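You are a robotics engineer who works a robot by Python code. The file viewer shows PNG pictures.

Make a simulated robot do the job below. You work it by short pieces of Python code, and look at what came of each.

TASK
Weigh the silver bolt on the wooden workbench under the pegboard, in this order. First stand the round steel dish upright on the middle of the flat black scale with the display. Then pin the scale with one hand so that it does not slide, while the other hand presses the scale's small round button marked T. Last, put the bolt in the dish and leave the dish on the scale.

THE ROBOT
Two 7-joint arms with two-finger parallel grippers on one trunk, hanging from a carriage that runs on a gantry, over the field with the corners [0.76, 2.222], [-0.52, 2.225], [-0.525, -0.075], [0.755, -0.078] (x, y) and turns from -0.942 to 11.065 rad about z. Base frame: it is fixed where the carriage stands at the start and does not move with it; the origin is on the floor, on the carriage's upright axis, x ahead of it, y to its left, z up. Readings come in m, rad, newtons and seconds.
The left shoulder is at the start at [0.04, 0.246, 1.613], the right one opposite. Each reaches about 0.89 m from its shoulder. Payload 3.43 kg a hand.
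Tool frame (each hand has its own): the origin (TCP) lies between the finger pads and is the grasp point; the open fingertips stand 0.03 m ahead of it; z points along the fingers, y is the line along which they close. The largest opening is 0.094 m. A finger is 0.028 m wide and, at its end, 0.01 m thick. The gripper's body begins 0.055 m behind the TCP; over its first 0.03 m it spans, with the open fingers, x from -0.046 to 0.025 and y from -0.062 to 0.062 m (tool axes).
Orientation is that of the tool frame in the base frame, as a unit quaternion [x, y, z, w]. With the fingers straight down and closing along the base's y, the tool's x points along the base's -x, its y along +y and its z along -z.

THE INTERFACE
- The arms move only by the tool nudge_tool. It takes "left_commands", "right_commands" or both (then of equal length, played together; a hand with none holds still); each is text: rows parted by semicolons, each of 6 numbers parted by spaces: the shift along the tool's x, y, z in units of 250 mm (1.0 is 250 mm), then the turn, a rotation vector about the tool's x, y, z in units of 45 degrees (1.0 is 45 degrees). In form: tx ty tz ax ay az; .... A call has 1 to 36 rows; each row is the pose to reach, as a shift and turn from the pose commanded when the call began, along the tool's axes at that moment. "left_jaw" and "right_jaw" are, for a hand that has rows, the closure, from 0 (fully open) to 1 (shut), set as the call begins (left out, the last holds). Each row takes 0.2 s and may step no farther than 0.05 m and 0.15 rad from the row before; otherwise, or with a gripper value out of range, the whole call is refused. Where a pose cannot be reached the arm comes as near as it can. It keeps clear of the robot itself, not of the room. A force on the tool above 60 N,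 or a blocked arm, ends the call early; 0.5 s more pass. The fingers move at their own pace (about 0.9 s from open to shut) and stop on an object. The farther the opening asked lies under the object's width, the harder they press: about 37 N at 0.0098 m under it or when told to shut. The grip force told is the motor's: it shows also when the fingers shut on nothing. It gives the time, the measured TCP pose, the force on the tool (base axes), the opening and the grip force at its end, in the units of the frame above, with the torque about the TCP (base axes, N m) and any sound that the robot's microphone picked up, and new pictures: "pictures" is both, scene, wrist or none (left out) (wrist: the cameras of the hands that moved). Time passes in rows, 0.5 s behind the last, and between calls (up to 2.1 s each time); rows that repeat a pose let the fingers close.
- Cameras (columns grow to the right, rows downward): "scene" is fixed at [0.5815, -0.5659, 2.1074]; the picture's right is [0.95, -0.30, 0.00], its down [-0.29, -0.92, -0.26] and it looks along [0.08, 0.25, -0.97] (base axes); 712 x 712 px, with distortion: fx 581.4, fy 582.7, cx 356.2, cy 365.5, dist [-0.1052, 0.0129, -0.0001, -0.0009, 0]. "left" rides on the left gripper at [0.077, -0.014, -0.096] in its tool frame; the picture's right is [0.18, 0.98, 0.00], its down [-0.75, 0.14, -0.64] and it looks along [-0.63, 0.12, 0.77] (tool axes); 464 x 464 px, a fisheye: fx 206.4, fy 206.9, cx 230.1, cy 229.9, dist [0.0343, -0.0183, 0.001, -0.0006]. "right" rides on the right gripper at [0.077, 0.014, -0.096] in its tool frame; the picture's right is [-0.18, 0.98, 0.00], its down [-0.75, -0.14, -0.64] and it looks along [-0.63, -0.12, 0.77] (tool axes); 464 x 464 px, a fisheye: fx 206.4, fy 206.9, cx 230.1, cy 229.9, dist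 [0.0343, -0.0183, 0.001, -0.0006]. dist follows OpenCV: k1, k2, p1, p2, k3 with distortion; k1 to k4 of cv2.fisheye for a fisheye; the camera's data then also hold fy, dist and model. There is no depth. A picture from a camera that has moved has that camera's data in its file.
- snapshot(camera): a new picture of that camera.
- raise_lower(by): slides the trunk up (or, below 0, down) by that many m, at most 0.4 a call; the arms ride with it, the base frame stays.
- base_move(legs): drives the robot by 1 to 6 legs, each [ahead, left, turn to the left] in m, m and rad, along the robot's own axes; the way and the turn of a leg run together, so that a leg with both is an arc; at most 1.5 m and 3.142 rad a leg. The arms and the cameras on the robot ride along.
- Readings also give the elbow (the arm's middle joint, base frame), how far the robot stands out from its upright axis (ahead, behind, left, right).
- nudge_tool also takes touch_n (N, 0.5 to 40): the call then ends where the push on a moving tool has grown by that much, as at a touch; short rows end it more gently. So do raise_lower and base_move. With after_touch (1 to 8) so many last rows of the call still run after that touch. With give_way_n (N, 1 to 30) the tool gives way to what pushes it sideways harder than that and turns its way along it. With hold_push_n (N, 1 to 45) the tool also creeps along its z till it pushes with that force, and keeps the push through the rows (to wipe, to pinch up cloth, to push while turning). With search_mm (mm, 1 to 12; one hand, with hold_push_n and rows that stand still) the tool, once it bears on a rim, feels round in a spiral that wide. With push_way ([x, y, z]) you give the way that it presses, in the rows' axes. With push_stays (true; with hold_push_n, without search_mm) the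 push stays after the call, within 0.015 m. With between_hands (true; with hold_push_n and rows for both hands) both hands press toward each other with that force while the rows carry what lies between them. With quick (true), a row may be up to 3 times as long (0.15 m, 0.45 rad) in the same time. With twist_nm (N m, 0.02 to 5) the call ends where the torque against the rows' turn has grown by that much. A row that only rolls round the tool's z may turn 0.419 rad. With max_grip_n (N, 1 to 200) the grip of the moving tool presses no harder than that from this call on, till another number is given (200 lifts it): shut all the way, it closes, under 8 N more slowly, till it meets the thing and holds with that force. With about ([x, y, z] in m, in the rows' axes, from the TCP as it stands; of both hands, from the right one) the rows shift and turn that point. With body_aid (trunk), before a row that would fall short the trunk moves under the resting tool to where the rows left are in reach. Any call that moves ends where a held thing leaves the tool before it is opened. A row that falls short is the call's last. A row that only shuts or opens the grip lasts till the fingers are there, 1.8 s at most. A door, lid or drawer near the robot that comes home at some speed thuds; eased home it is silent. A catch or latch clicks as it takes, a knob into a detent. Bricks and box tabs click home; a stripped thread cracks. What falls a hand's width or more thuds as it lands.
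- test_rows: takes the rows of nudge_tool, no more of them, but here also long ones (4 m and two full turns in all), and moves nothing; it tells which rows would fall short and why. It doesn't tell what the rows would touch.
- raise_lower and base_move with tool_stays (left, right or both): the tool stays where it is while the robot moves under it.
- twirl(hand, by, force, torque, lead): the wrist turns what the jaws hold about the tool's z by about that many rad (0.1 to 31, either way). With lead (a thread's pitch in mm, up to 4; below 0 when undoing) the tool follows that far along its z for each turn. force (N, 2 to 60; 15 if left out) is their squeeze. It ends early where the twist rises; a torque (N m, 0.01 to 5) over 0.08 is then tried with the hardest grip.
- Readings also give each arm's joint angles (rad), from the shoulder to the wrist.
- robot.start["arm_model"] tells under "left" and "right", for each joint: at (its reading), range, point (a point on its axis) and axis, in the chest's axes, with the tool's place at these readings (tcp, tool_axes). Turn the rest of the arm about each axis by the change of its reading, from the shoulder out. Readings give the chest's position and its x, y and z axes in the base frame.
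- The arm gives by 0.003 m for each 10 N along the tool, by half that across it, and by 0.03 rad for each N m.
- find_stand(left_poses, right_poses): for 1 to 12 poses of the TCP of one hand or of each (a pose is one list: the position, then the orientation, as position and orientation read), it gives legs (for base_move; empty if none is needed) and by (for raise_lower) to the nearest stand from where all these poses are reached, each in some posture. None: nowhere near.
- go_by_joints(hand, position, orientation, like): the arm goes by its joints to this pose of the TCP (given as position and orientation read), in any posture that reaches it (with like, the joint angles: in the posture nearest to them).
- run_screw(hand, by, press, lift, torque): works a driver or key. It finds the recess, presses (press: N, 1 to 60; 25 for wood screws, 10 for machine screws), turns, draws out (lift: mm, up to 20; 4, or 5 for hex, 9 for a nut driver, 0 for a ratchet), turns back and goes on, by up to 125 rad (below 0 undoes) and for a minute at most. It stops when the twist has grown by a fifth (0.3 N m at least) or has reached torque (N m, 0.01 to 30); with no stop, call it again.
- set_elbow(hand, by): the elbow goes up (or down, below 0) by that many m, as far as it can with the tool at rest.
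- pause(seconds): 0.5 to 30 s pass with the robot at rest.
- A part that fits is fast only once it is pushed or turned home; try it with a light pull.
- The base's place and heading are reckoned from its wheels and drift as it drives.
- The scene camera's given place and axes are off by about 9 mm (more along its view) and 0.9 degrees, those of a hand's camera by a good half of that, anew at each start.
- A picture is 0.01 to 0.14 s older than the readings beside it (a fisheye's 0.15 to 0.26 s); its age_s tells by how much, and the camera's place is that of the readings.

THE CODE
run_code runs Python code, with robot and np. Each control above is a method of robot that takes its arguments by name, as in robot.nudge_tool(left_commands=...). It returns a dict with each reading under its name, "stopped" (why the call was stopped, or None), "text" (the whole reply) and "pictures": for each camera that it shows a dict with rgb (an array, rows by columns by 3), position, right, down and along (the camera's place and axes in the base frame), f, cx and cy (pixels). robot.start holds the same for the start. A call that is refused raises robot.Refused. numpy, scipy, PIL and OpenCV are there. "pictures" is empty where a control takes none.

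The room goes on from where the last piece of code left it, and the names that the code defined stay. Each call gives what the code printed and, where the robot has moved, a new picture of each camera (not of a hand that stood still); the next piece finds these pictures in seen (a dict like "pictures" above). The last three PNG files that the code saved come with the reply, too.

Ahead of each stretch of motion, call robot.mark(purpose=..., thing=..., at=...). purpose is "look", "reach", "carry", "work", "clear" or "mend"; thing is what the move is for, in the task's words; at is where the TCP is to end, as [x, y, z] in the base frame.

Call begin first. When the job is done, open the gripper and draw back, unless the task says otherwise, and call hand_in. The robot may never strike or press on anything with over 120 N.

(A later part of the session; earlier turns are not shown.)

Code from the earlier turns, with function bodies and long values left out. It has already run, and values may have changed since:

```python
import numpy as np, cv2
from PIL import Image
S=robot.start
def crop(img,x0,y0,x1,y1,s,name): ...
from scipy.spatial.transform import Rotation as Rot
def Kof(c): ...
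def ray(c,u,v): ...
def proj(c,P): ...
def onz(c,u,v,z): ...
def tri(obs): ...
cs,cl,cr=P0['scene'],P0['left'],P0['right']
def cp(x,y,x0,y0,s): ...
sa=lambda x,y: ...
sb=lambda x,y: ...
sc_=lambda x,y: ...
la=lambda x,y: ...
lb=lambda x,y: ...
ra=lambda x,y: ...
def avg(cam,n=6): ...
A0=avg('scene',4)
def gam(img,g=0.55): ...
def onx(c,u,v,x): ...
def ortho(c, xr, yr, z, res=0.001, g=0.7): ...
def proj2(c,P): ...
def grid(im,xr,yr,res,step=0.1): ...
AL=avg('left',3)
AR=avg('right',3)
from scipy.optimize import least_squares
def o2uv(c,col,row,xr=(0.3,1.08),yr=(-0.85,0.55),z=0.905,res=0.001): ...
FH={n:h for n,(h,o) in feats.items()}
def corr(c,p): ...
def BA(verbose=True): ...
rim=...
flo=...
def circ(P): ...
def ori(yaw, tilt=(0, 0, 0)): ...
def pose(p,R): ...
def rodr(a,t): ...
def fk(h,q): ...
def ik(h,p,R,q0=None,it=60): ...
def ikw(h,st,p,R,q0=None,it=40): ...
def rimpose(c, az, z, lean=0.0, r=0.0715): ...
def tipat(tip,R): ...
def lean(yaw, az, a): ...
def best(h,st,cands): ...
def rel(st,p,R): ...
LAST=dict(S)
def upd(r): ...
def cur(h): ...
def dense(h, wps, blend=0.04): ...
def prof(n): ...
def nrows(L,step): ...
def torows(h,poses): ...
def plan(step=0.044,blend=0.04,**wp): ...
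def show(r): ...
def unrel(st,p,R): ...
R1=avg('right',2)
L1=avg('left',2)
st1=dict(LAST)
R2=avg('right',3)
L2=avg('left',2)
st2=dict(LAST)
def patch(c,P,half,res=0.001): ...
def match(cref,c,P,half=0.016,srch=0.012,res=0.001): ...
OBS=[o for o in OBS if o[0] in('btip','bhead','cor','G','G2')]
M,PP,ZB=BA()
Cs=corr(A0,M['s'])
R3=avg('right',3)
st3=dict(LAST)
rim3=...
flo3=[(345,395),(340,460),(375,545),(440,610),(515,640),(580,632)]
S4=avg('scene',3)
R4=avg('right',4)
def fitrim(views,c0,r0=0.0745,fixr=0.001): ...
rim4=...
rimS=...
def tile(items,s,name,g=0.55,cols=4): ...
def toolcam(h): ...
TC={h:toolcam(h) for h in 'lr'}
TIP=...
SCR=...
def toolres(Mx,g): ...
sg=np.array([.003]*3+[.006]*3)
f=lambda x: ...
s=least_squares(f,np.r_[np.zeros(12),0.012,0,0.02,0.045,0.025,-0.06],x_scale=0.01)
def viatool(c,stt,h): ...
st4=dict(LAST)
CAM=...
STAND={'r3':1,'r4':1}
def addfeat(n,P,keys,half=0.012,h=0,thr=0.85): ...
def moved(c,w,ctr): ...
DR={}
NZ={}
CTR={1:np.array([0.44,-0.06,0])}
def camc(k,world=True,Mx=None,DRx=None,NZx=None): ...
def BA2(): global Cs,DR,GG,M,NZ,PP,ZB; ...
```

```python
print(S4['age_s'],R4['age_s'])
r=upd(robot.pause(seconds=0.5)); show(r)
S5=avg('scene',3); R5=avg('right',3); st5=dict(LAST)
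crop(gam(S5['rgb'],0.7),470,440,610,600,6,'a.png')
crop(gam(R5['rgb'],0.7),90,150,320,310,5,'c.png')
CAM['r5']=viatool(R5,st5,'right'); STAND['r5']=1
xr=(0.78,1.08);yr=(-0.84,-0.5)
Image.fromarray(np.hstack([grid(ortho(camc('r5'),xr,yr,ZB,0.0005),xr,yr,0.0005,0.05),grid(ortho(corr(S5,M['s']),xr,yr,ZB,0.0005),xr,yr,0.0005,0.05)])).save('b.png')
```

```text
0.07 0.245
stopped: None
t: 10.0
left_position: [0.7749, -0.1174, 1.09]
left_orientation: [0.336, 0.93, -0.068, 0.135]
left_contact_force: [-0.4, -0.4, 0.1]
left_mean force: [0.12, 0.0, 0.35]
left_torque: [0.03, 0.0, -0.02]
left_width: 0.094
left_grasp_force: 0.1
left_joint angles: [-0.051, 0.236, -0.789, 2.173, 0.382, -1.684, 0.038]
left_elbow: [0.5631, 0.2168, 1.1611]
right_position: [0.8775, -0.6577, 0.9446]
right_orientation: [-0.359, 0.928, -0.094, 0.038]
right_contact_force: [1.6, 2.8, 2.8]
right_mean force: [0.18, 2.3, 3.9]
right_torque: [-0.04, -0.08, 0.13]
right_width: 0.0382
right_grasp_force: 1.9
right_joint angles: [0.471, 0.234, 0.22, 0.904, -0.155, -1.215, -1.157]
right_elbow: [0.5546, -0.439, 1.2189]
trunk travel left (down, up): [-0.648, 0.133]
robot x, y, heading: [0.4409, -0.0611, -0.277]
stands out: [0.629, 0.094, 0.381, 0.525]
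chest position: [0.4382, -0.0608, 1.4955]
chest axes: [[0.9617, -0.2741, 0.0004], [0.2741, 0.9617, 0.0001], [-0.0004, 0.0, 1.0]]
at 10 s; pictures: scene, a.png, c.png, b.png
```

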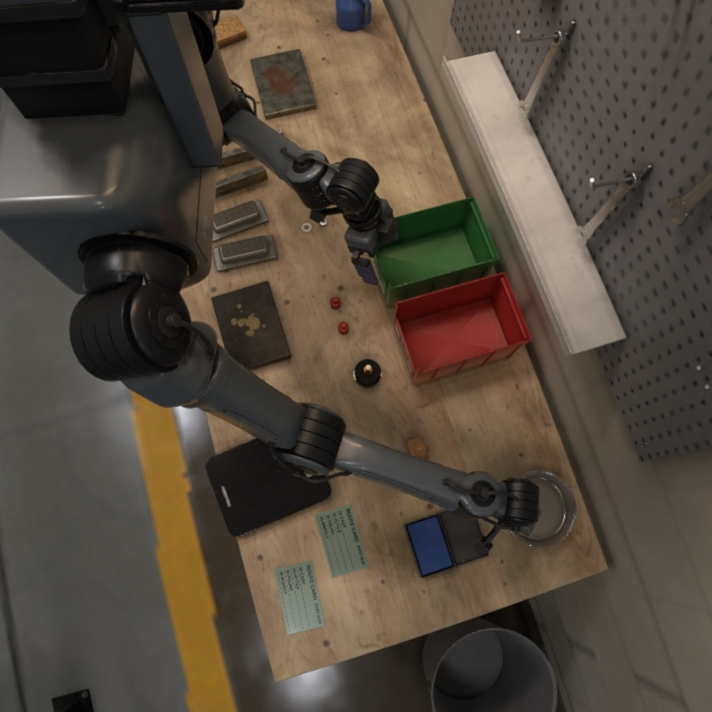

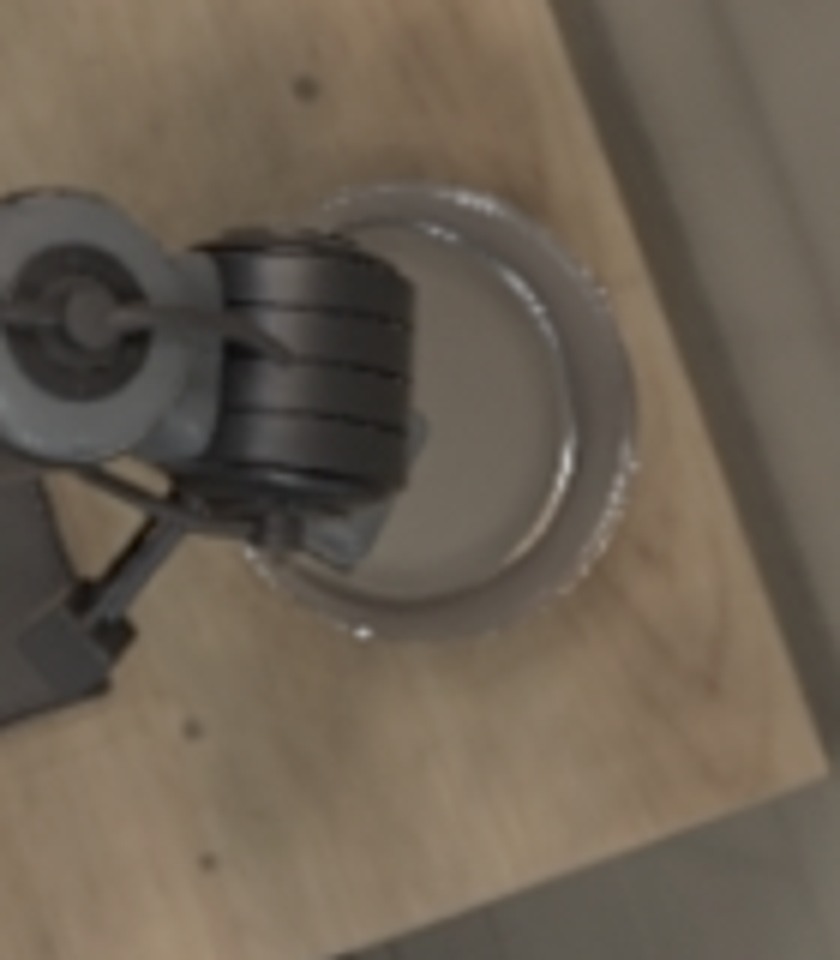

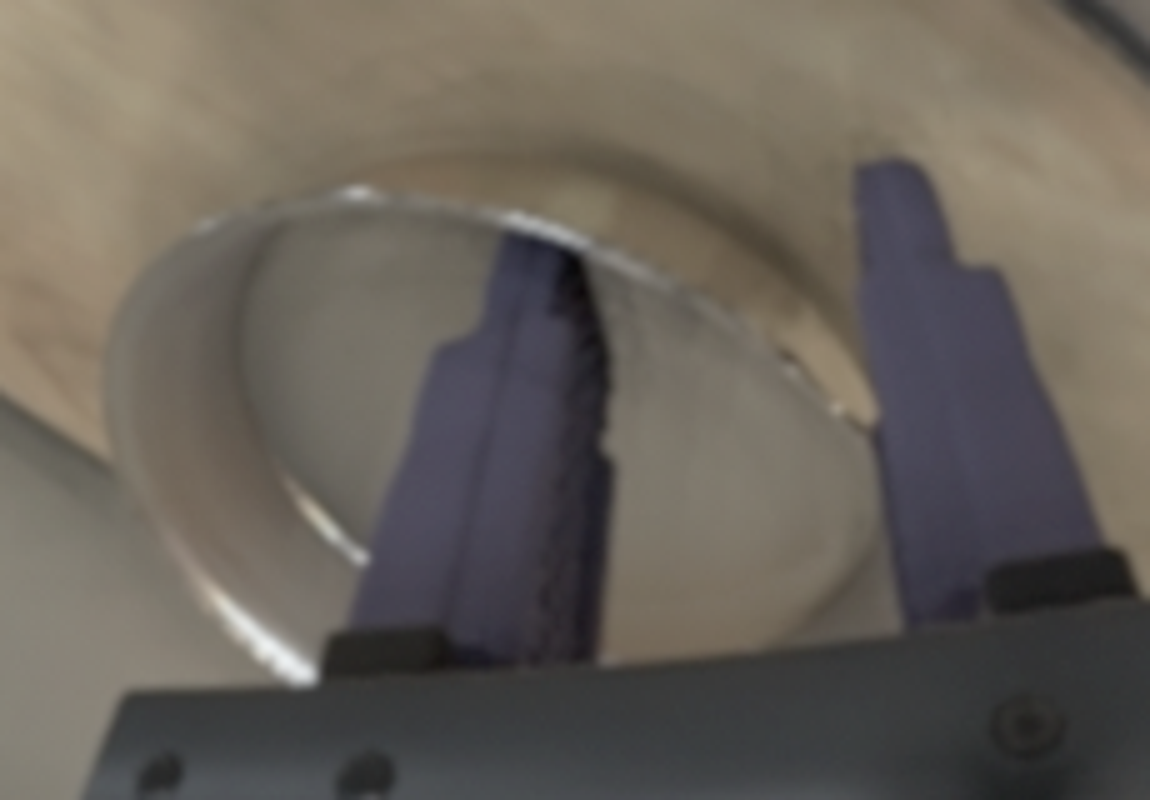

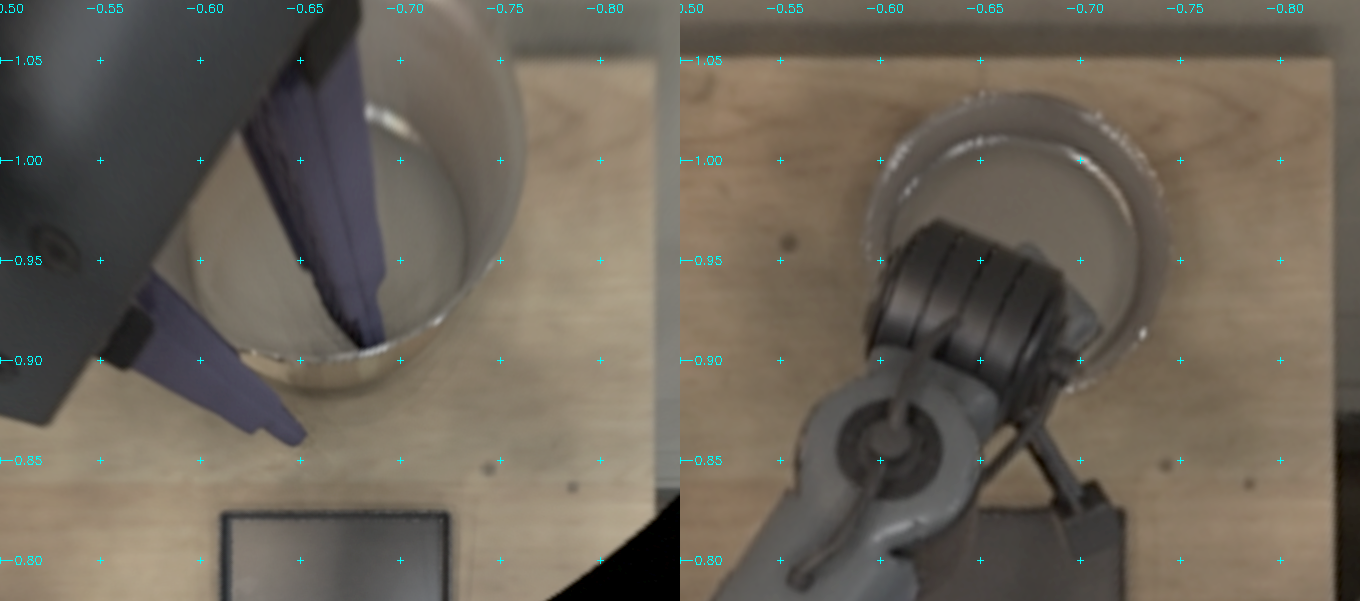

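```python
C5=camc('r5')
rim5=[cp(x,y,90,150,5) for x,y in [(356,190),(280,198),(205,222),(135,280),(105,370),(118,470),(160,550),(225,625),(300,685),(440,200),(530,222),(620,258),(710,306),(790,366),(860,420)]]
rimS5=[cp(x,y,470,440,6) for x,y in [(290,217),(350,188),(420,180),(480,195),(560,238),(605,292),(637,400),(630,490),(590,570),(515,624),(430,641),(362,632),(280,590),(246,548)]]
x5,e=fitrim([(C5,rim5,np.zeros(3)),(Cs,rimS5,np.zeros(3))],[0.94,-0.665,0.945]); print(x5,e)
print(fitrim([(C5,rim5,np.zeros(3))],[0.94,-0.665,0.945]))
fl5=[cp(x,y,90,150,5) for x,y in [(268,228),(243,300),(245,380),(272,455),(315,515),(360,560),(800,625),(850,570),(872,530)]]
flS5=[cp(x,y,470,440,6) for x,y in [(380,220),(440,228),(500,258),(550,310),(575,400),(570,470),(535,545),(480,588),(400,602),(340,592)]]
print('floor now',fitrim([(C5,fl5,np.zeros(3)),(Cs,flS5,np.zeros(3))],[0.94,-0.665,0.915],0.063,0.01))
print('floor before',fitrim([(camc('r3'),[cp(x,y,40,100,5) for x,y in flo3],np.zeros(3)),(Cs,[cp(x,y,480,470,7) for x,y in flo],np.zeros(3))],[0.925,-0.713,0.915],0.063,0.01))
p5,R5o=CAM['r5']['tcp'],CAM['r5']['R']
d=DR[1]; w5=moved({'position':p5,'right':np.zeros(3),'down':np.zeros(3),'along':np.zeros(3)},np.array([d[0],d[1],0,0,0,d[2]]),CTR[1])['position']
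n=np.array([x5[3],x5[4],1]);n/=np.linalg.norm(n)
for nm,q in (('in +x',(0.012,-0.019,0.03)),('in -x',(-0.012,-0.019,0.03)),('in +x tcp',(0.014,-0.019,0.0)),('out -x',(-0.014,0.019,0.0)),('out -x tip',(-0.012,0.019,0.03))):
    v=w5+R5o.apply(q)-x5[:3]; print(nm,'h',round(v@n,4),'r',round(np.linalg.norm(v-(v@n)*n),4))
crop(gam(R2['rgb'],0.7),10,165,80,240,12,'a.png')
crop(gam(R1['rgb'],0.7),0,100,160,260,6,'b.png')
```

```text
[ 0.945  -0.6652  0.9386 -0.0161  0.0043  0.0749] [ 0.9  0.9  1.1  1.1  0.3  0.5  0.3  0.  -0.3  0.2 -0.1 -0.5 -0.5 -0.6
  1.1 -0.2  0.2  0.4 -0.5  0.8  0.6 -1.  -0.6  0.2 -0.7 -1.3 -0.9  0.2
 -1.1  0.4]
(array([ 0.9406, -0.6652,  0.9425,  0.0045, -0.0104,  0.0745]), array([ 0.5,  0.2,  0.2, -0.1, -0.7,  0.1,  0.3,  0.3, -0.3,  0.1, -0. ,
       -0.3, -0.3, -0.6,  0.8, -0. ]))
floor now (array([ 0.9462, -0.6652,  0.9089, -0.006 , -0.0133,  0.0639]), array([ 2.4,  0.5, -0.3, -0.1, -0.1,  0.3, -0.1, -0.5,  0.6, -0.2, -0.1,
        0.3,  1.1, -1. , -0.9,  0.3,  0.2, -1.3, -1. ,  0.1]))
floor before (array([ 0.9252, -0.7127,  0.9127,  0.0005, -0.0621,  0.0634]), array([-0.3, -0.4,  0.3,  0.3, -0.5,  0.7, -0.6,  1. , -0.1, -1.4,  1.1,
       -0.2,  0.1,  0.1,  0.7, -0. , -1.2,  0.4,  0. ]))
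in +x h -0.0187 r 0.0653
in -x h -0.0189 r 0.0447
in +x tcp h 0.0108 r 0.0695
out -x h 0.0034 r 0.0779
out -x tip h -0.026 r 0.0739
at 10 s; pictures: a.png, b.png
```

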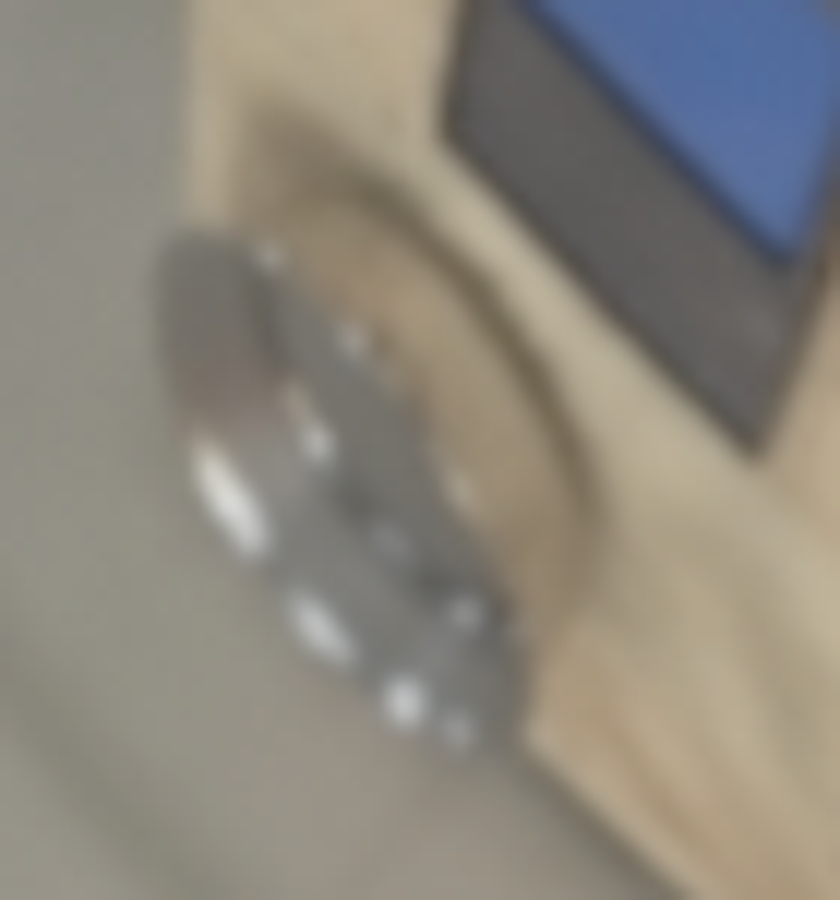

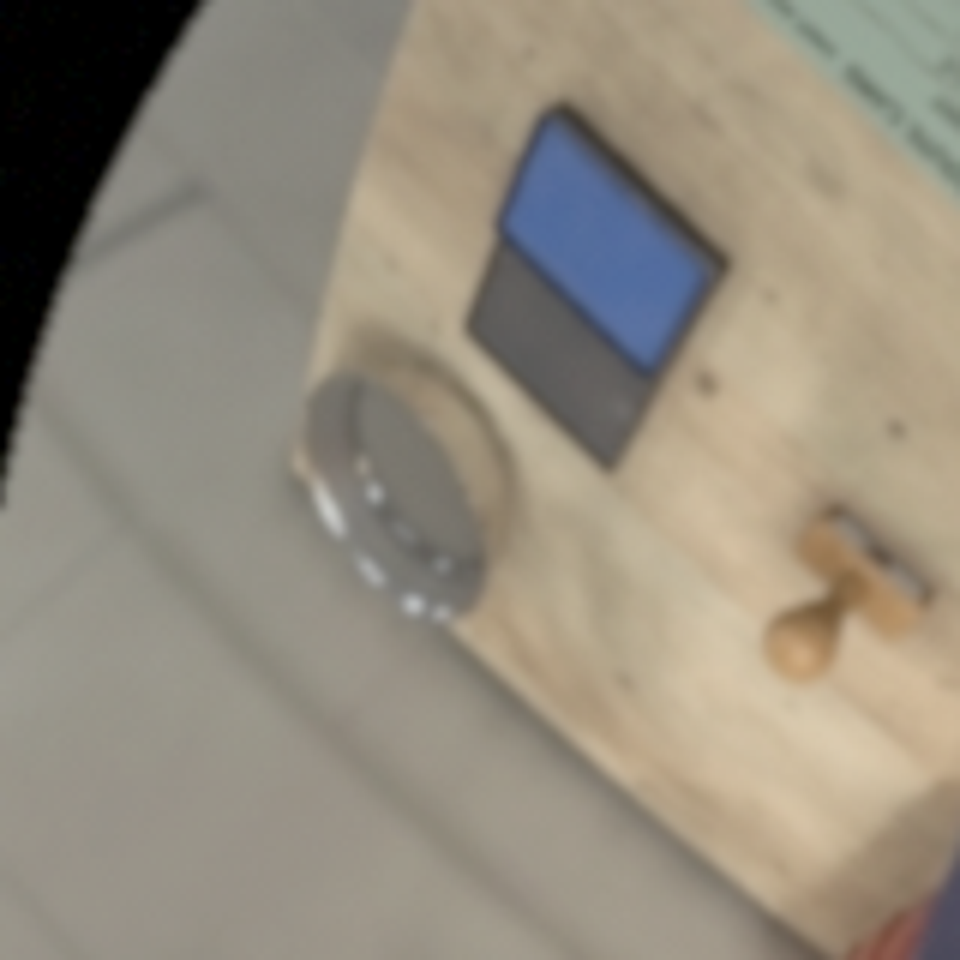

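```python
DC=np.array([0.946,-0.6645]); AZ=3.03
pg,Rg=rimpose(DC,AZ,0.9435,0.2,r=0.0735)
cmd=plan(step=0.04,right=[(pg,Rg)])
t=robot.test_rows(**cmd)['text']; print(t,cmd['right_commands'].count(';')+1,pg)
if 'every row' in t:
    robot.mark(purpose="mend",thing="round steel dish",at=[float(a) for a in pg])
    r=upd(robot.nudge_tool(**cmd)); show(r)
    R6=avg('right',2); st6=dict(LAST); crop(gam(R6['rgb'],0.7),40,100,340,330,4,'a.png')
```

```text
every row is in reach 8 [ 0.873  -0.6563  0.9435]
stopped: None
t: 12.0
left_position: [0.7749, -0.1165, 1.0902]
left_orientation: [0.337, 0.93, -0.068, 0.134]
left_contact_force: [0.4, 0.2, 0.4]
left_torque: [-0.05, -0.01, -0.02]
left_width: 0.094
left_grasp_force: 0.0
left_joint angles: [-0.051, 0.237, -0.791, 2.175, 0.382, -1.686, 0.04]
left_elbow: [0.5656, 0.2188, 1.158]
right_position: [0.8706, -0.6553, 0.9413]
right_orientation: [-0.659, 0.746, -0.072, 0.064]
right_contact_force: [-0.6, -0.4, -0.1]
right_torque: [-0.02, -0.01, -0.01]
right_width: 0.0374
right_grasp_force: 0.0
right_joint angles: [0.503, 0.307, 0.281, 0.812, -0.567, -1.154, -1.566]
right_elbow: [0.5543, -0.4653, 1.2295]
right joints allow a turn about the tool's z of: [6.283, -3.491]
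trunk travel left (down, up): [-0.648, 0.133]
robot x, y, heading: [0.4409, -0.0611, -0.277]
stands out: [0.619, 0.094, 0.381, 0.561]
chest position: [0.4386, -0.0617, 1.4934]
chest axes: [[0.9617, -0.2742, -0.0001], [0.2742, 0.9617, 0.0001], [0.0001, -0.0001, 1.0]]
at 12 s; pictures: scene, right, a.png
```

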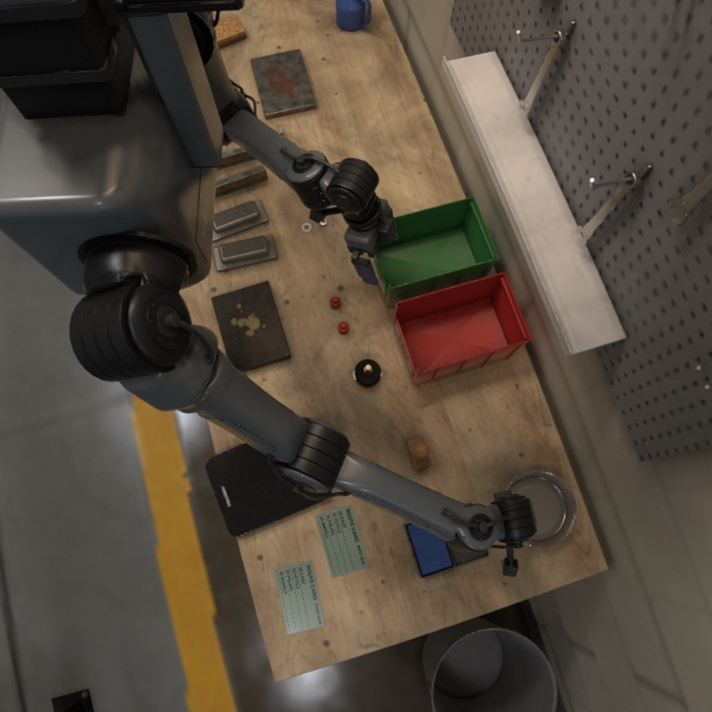

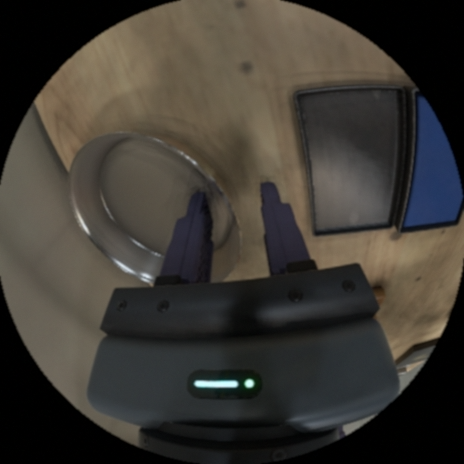

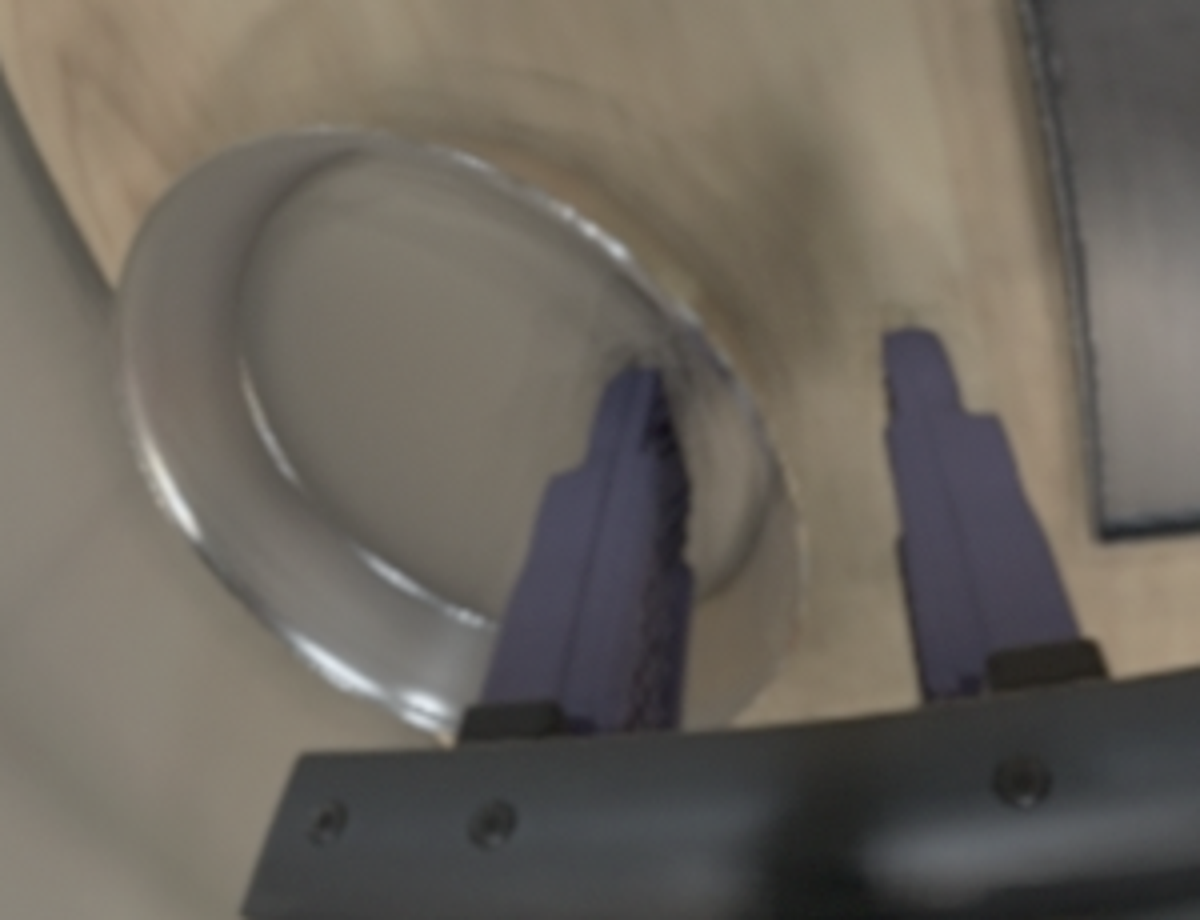

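```python
robot.mark(purpose="reach",thing="round steel dish",at=[float(a) for a in pg])
p,Rr=cur('right')
r=upd(robot.nudge_tool(right_commands=torows('right',[(p+[0.0015,0,0.0005],Rr)]*3),right_jaw=1.0)); show(r)
R7=avg('right',2); st7=dict(LAST); crop(gam(R7['rgb'],0.7),40,100,340,330,4,'a.png')
```

```text
stopped: None
t: 12.8
left_position: [0.7749, -0.117, 1.0899]
left_orientation: [0.336, 0.929, -0.068, 0.136]
left_contact_force: [1.2, 0.4, -0.4]
left_mean force: [-0.23, 0.02, -0.33]
left_torque: [-0.01, -0.02, 0.02]
left_width: 0.094
left_grasp_force: 0.0
left_joint angles: [-0.051, 0.237, -0.789, 2.175, 0.382, -1.686, 0.038]
left_elbow: [0.5656, 0.2188, 1.158]
right_position: [0.8728, -0.6579, 0.9464]
right_orientation: [-0.659, 0.744, -0.08, 0.071]
right_contact_force: [-2.0, 1.2, 9.5]
right_mean force: [-0.9, 0.48, 3.61]
right_torque: [-0.03, -1.05, 0.15]
right_width: 0.0078
right_grasp_force: 37.0
right_joint angles: [0.497, 0.305, 0.293, 0.831, -0.579, -1.148, -1.564]
right_elbow: [0.5512, -0.4614, 1.2259]
right joints allow a turn about the tool's z of: [6.283, -3.491]
trunk travel left (down, up): [-0.648, 0.133]
robot x, y, heading: [0.4408, -0.0611, -0.277]
stands out: [0.622, 0.094, 0.381, 0.562]
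chest position: [0.4389, -0.0621, 1.4937]
chest axes: [[0.9617, -0.2743, 0.0004], [0.2743, 0.9617, -0.0004], [-0.0003, 0.0005, 1.0]]
at 13 s; pictures: scene, right, a.png
```

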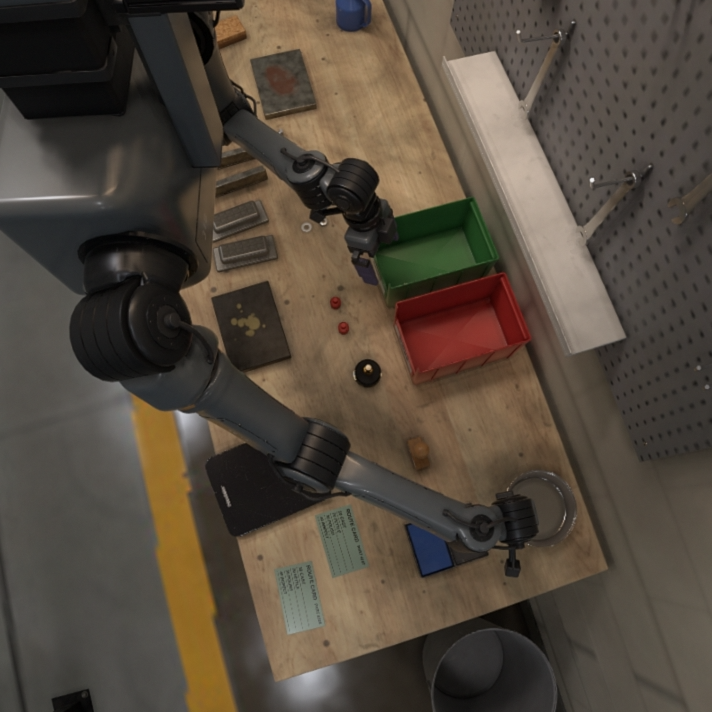

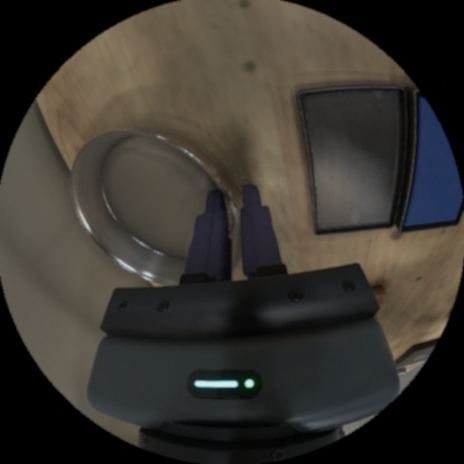

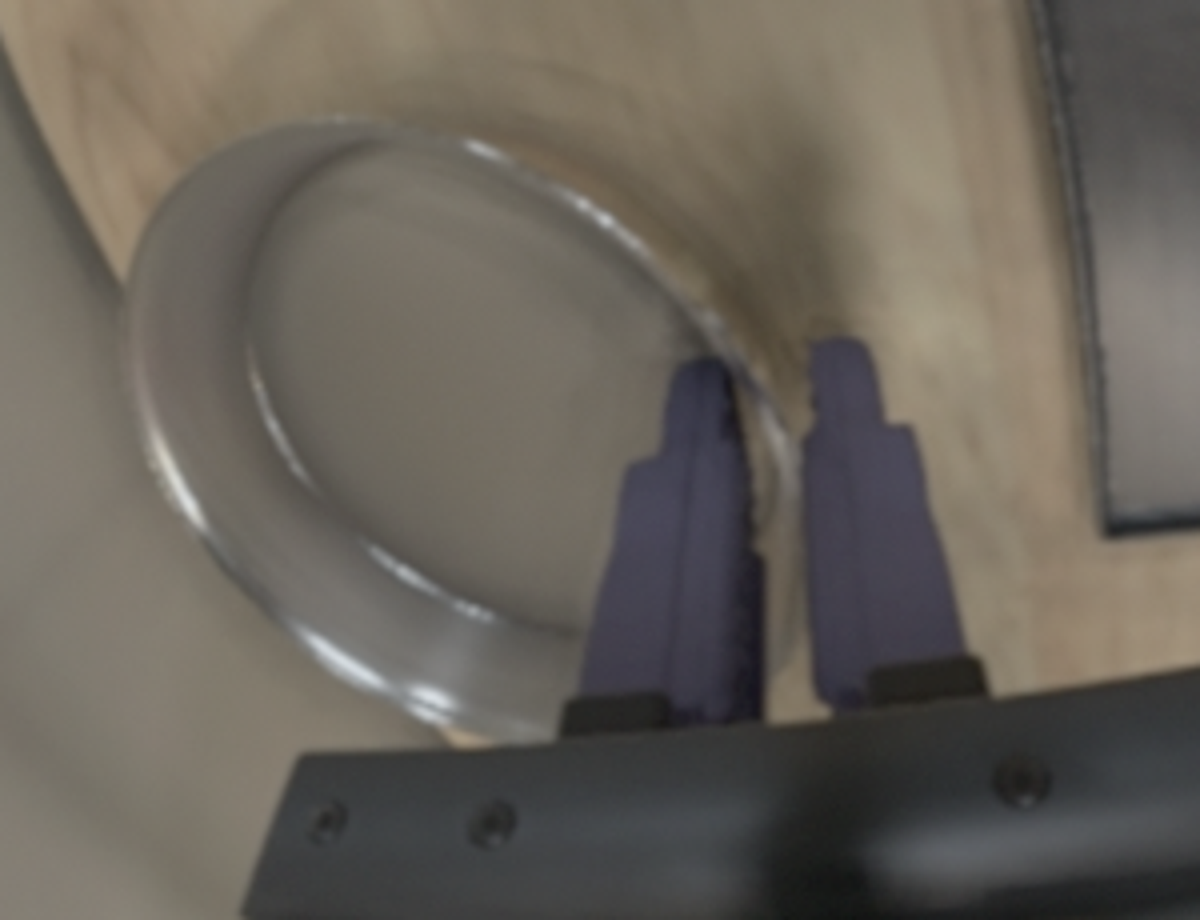

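```python
CMD={}
def cur(h):
    if h in CMD: return CMD[h]
    return np.array(LAST[h+'_position']),Rot.from_quat(LAST[h+'_orientation'])
def meas(h): return np.array(LAST[h+'_position']),Rot.from_quat(LAST[h+'_orientation'])
CMD['right']=(np.array([0.873,-0.6555,0.9425]),Rg)
Rc=rimpose(DC,AZ,0,0.33)[1]; Rc2=rimpose(DC,2.8,0,0.33)[1]
wp=[(np.array([0.868,-0.652,1.0]),Rc),(np.array([0.82,-0.58,1.07]),Rc),(np.array([0.745,-0.44,1.085]),Rc2)]
cmd=plan(step=0.035,blend=0.04,right=wp)
t=robot.test_rows(**cmd)['text']; print(t,cmd['right_commands'].count(';')+1)
if 'every row' in t:
    robot.mark(purpose="carry",thing="round steel dish",at=[0.39,-0.40,0.96])
    r=upd(robot.nudge_tool(**cmd)); show(r); CMD.pop('right')
    R8=avg('right',3); S8=avg('scene',2); st8=dict(LAST); crop(gam(R8['rgb'],0.7),40,80,340,310,4,'a.png')
```

```text
every row is in reach 12
stopped: None
t: 16.3
left_position: [0.7744, -0.1166, 1.0898]
left_orientation: [0.336, 0.93, -0.068, 0.134]
left_contact_force: [-0.2, 0.6, 0.2]
left_torque: [0.05, -0.02, -0.02]
left_width: 0.094
left_grasp_force: 0.0
left_joint angles: [-0.052, 0.236, -0.789, 2.173, 0.382, -1.682, 0.038]
left_elbow: [0.5653, 0.2175, 1.1622]
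right_position: [0.7458, -0.4389, 1.085]
right_orientation: [-0.566, 0.809, -0.132, 0.089]
right_contact_force: [-1.3, -0.9, -2.5]
right_torque: [0.09, 0.18, -0.02]
right_width: 0.0069
right_grasp_force: 36.9
right_joint angles: [-0.216, -0.051, 0.124, 2.178, -0.101, -1.637, -1.532]
right_elbow: [0.3743, -0.2847, 1.1585]
right joints allow a turn about the tool's z of: [5.236, -1.571]
trunk travel left (down, up): [-0.648, 0.133]
robot x, y, heading: [0.4409, -0.0611, -0.277]
stands out: [0.431, 0.094, 0.381, 0.379]
chest position: [0.4375, -0.0623, 1.4947]
chest axes: [[0.9617, -0.2742, -0.0001], [0.2742, 0.9617, -0.0002], [0.0002, 0.0002, 1.0]]
at 16 s; pictures: scene, right, a.png
```

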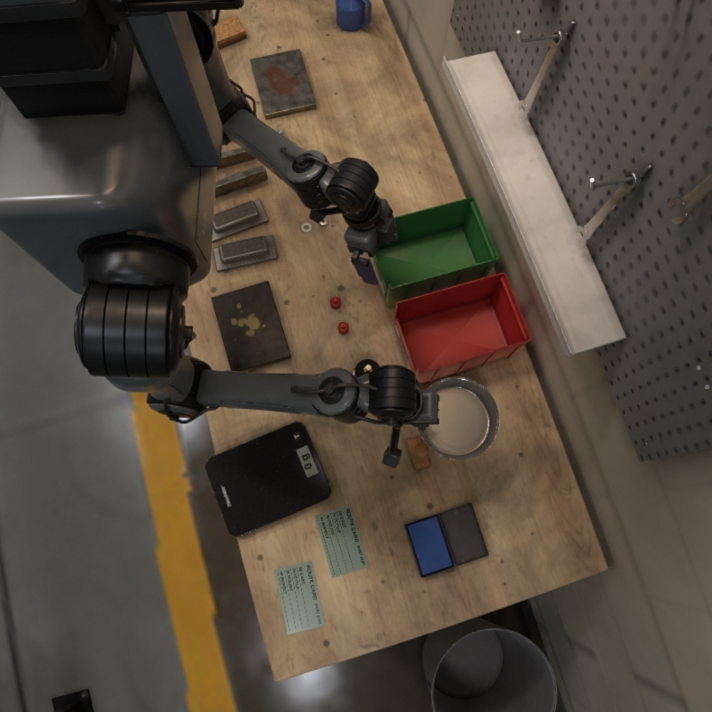

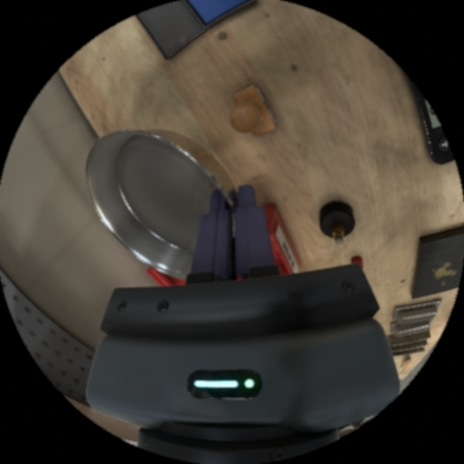

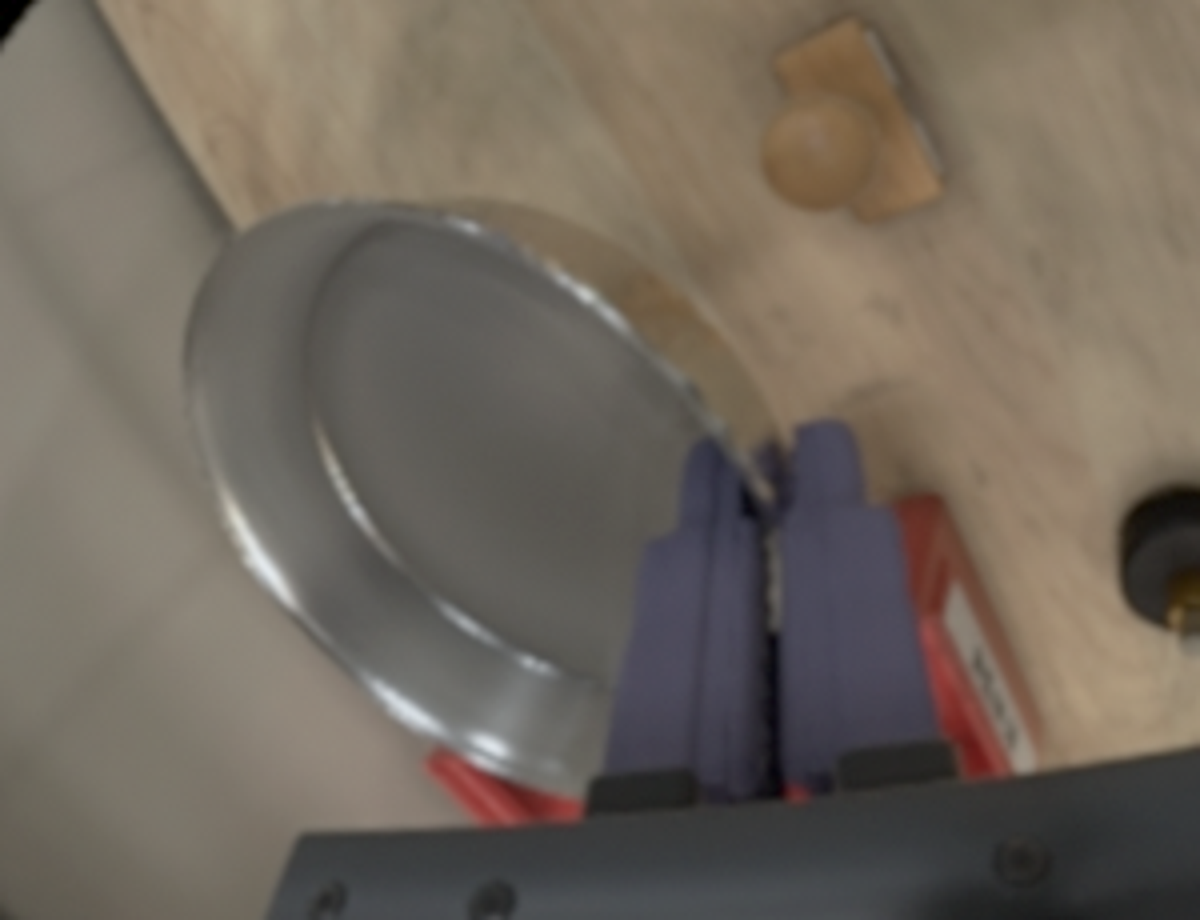

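```python
CAM['r8']=viatool(R8,st8,'right'); STAND['r8']=1; C8=camc('r8')
rim8=[cp(x,y,40,80,4) for x,y in [(340,202),(265,218),(210,270),(186,360),(197,450),(240,560),(310,640),(400,718),(490,768),(570,795),(410,208),(480,230),(580,292),(650,352),(710,420),(765,495)]]
x8,e=fitrim([(camc('r8',False),rim8,np.zeros(3))],[0.81,-0.46,1.08]); print(x8,e)
crop(gam(S8['rgb'],0.7),400,360,520,480,7,'a.png')
p8,R8o=CAM['r8']['tcp'],CAM['r8']['R']
n8=np.array([x8[3],x8[4],1]);n8/=np.linalg.norm(n8)
print('in tool',R8o.inv().apply(x8[:3]-p8),R8o.inv().apply(n8))
def leg(to):
    x,y,h=LAST['robot x, y, heading']; th=to[2]-h; d=Rot.from_euler('z',-h).apply([to[0]-x,to[1]-y,0])[:2]
    V=np.array([[np.sin(th),-(1-np.cos(th))],[1-np.cos(th),np.sin(th)]])/th; a=np.linalg.solve(V,d)
    for t in (0.25,0.5,0.75,1):
        Vt=np.array([[np.sin(th*t),-(1-np.cos(th*t))],[1-np.cos(th*t),np.sin(th*t)]])/th
        print(np.array([x,y])+Rot.from_euler('z',h).apply(np.r_[Vt@a,0])[:2])
    return [float(a[0]),float(a[1]),float(th)]
lg=leg((0.25,-0.06,-0.78)); print(lg)
```

```text
[ 0.8177 -0.4602  1.0798  0.0102  0.0146  0.0743] [ 0.1  0.7  0.3 -0.9 -1.3  2.4 -1.1 -0.2 -0.2  0.3  0.1  0.2 -0.5 -0.5
 -0.4  0.7 -0.2]
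in tool [-0.0044 -0.0686  0.0285] [-0.0123 -0.3182 -0.948 ]
[ 0.3935 -0.0699]
[ 0.3454 -0.0726]
[ 0.2973 -0.0693]
[ 0.25 -0.06]
[-0.16716581024854246, -0.09632143877336208, -0.503]
at 16 s; pictures: a.png
```

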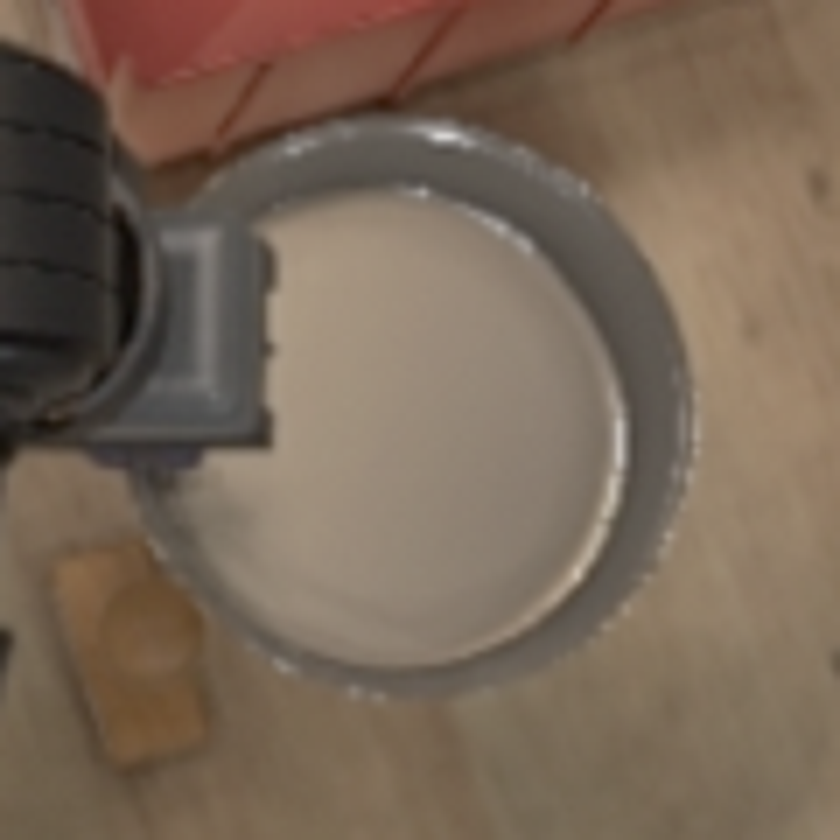

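```python
rimS8=[cp(x,y,400,360,7) for x,y in [(200,190),(290,137),(400,115),(500,135),(590,187),(665,285),(700,420),(675,545),(610,630),(520,682),(420,698),(280,668),(195,605),(135,505)]]
print(fitrim([(C8,rim8,np.zeros(3)),(Cs,rimS8,np.zeros(3))],[0.81,-0.46,1.08]))
lg=leg((0.25,-0.056,-0.78))
robot.mark(purpose="carry",thing="round steel dish",at=[0.39,-0.40,0.96])
r=upd(robot.base_move(legs=[lg])); show(r)
R9=avg('right',3); L9=avg('left',3); S9=avg('scene',2); st9=dict(LAST)
CAM['r9']=viatool(R9,st9,'right'); CAM['l9']=viatool(L9,st9,'left'); STAND['r9']=2; STAND['l9']=2; CTR[2]=np.array([0.25,-0.056,0])
xr=(0.28,0.8);yr=(-0.7,-0.1)
Image.fromarray(np.hstack([grid(ortho(camc('r9'),xr,yr,ZB),xr,yr,0.001),grid(ortho(camc('l9'),xr,yr,ZB),xr,yr,0.001)])).save('a.png')
Image.fromarray(grid(ortho(Cs,xr,yr,ZB),xr,yr,0.001)).save('b.png')
```

```text
(array([ 0.8173, -0.461 ,  1.0785,  0.0092,  0.0126,  0.0752]), array([ 0. ,  0.6,  0.3, -0.9, -1.3,  2.5, -1.2, -0.2, -0.1,  0.4, -0. ,
        0.1, -0.5, -0.5, -0.4,  0.9,  0.3, -0.5,  0.2,  0.1,  0.2, -0.5,
        0. ,  0.8,  0.5, -0.1, -0.7,  0.4,  0.6, -0.2,  0.7]))
[ 0.3933 -0.0689]
[ 0.3451 -0.0706]
[ 0.2971 -0.0663]
[ 0.25  -0.056]
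stopped: None
t: 18.4
left_position: [0.5156, -0.2648, 1.0898]
left_orientation: [0.555, 0.818, -0.098, 0.114]
left_contact_force: [-0.4, 0.2, -0.4]
left_torque: [0.0, 0.01, 0.01]
left_width: 0.094
left_grasp_force: 0.2
left_joint angles: [-0.052, 0.236, -0.789, 2.173, 0.382, -1.682, 0.038]
left_elbow: [0.4909, 0.1313, 1.1571]
right_position: [0.3354, -0.5355, 1.0838]
right_orientation: [-0.347, 0.924, -0.15, 0.055]
right_contact_force: [0.0, 0.5, -2.5]
right_torque: [0.15, 0.12, 0.0]
right_width: 0.0069
right_grasp_force: 37.0
right_joint angles: [-0.22, -0.056, 0.131, 2.18, -0.103, -1.634, -1.541]
right_elbow: [0.0802, -0.2175, 1.1584]
trunk travel left (down, up): [-0.649, 0.132]
robot x, y, heading: [0.2467, -0.0596, -0.777]
stands out: [0.43, 0.094, 0.381, 0.38]
chest position: [0.2468, -0.0557, 1.4957]
chest axes: [[0.7119, -0.7023, -0.0004], [0.7023, 0.7119, -0.0001], [0.0003, -0.0002, 1.0]]
at 18 s; pictures: scene, right, left, a.png, b.png
```

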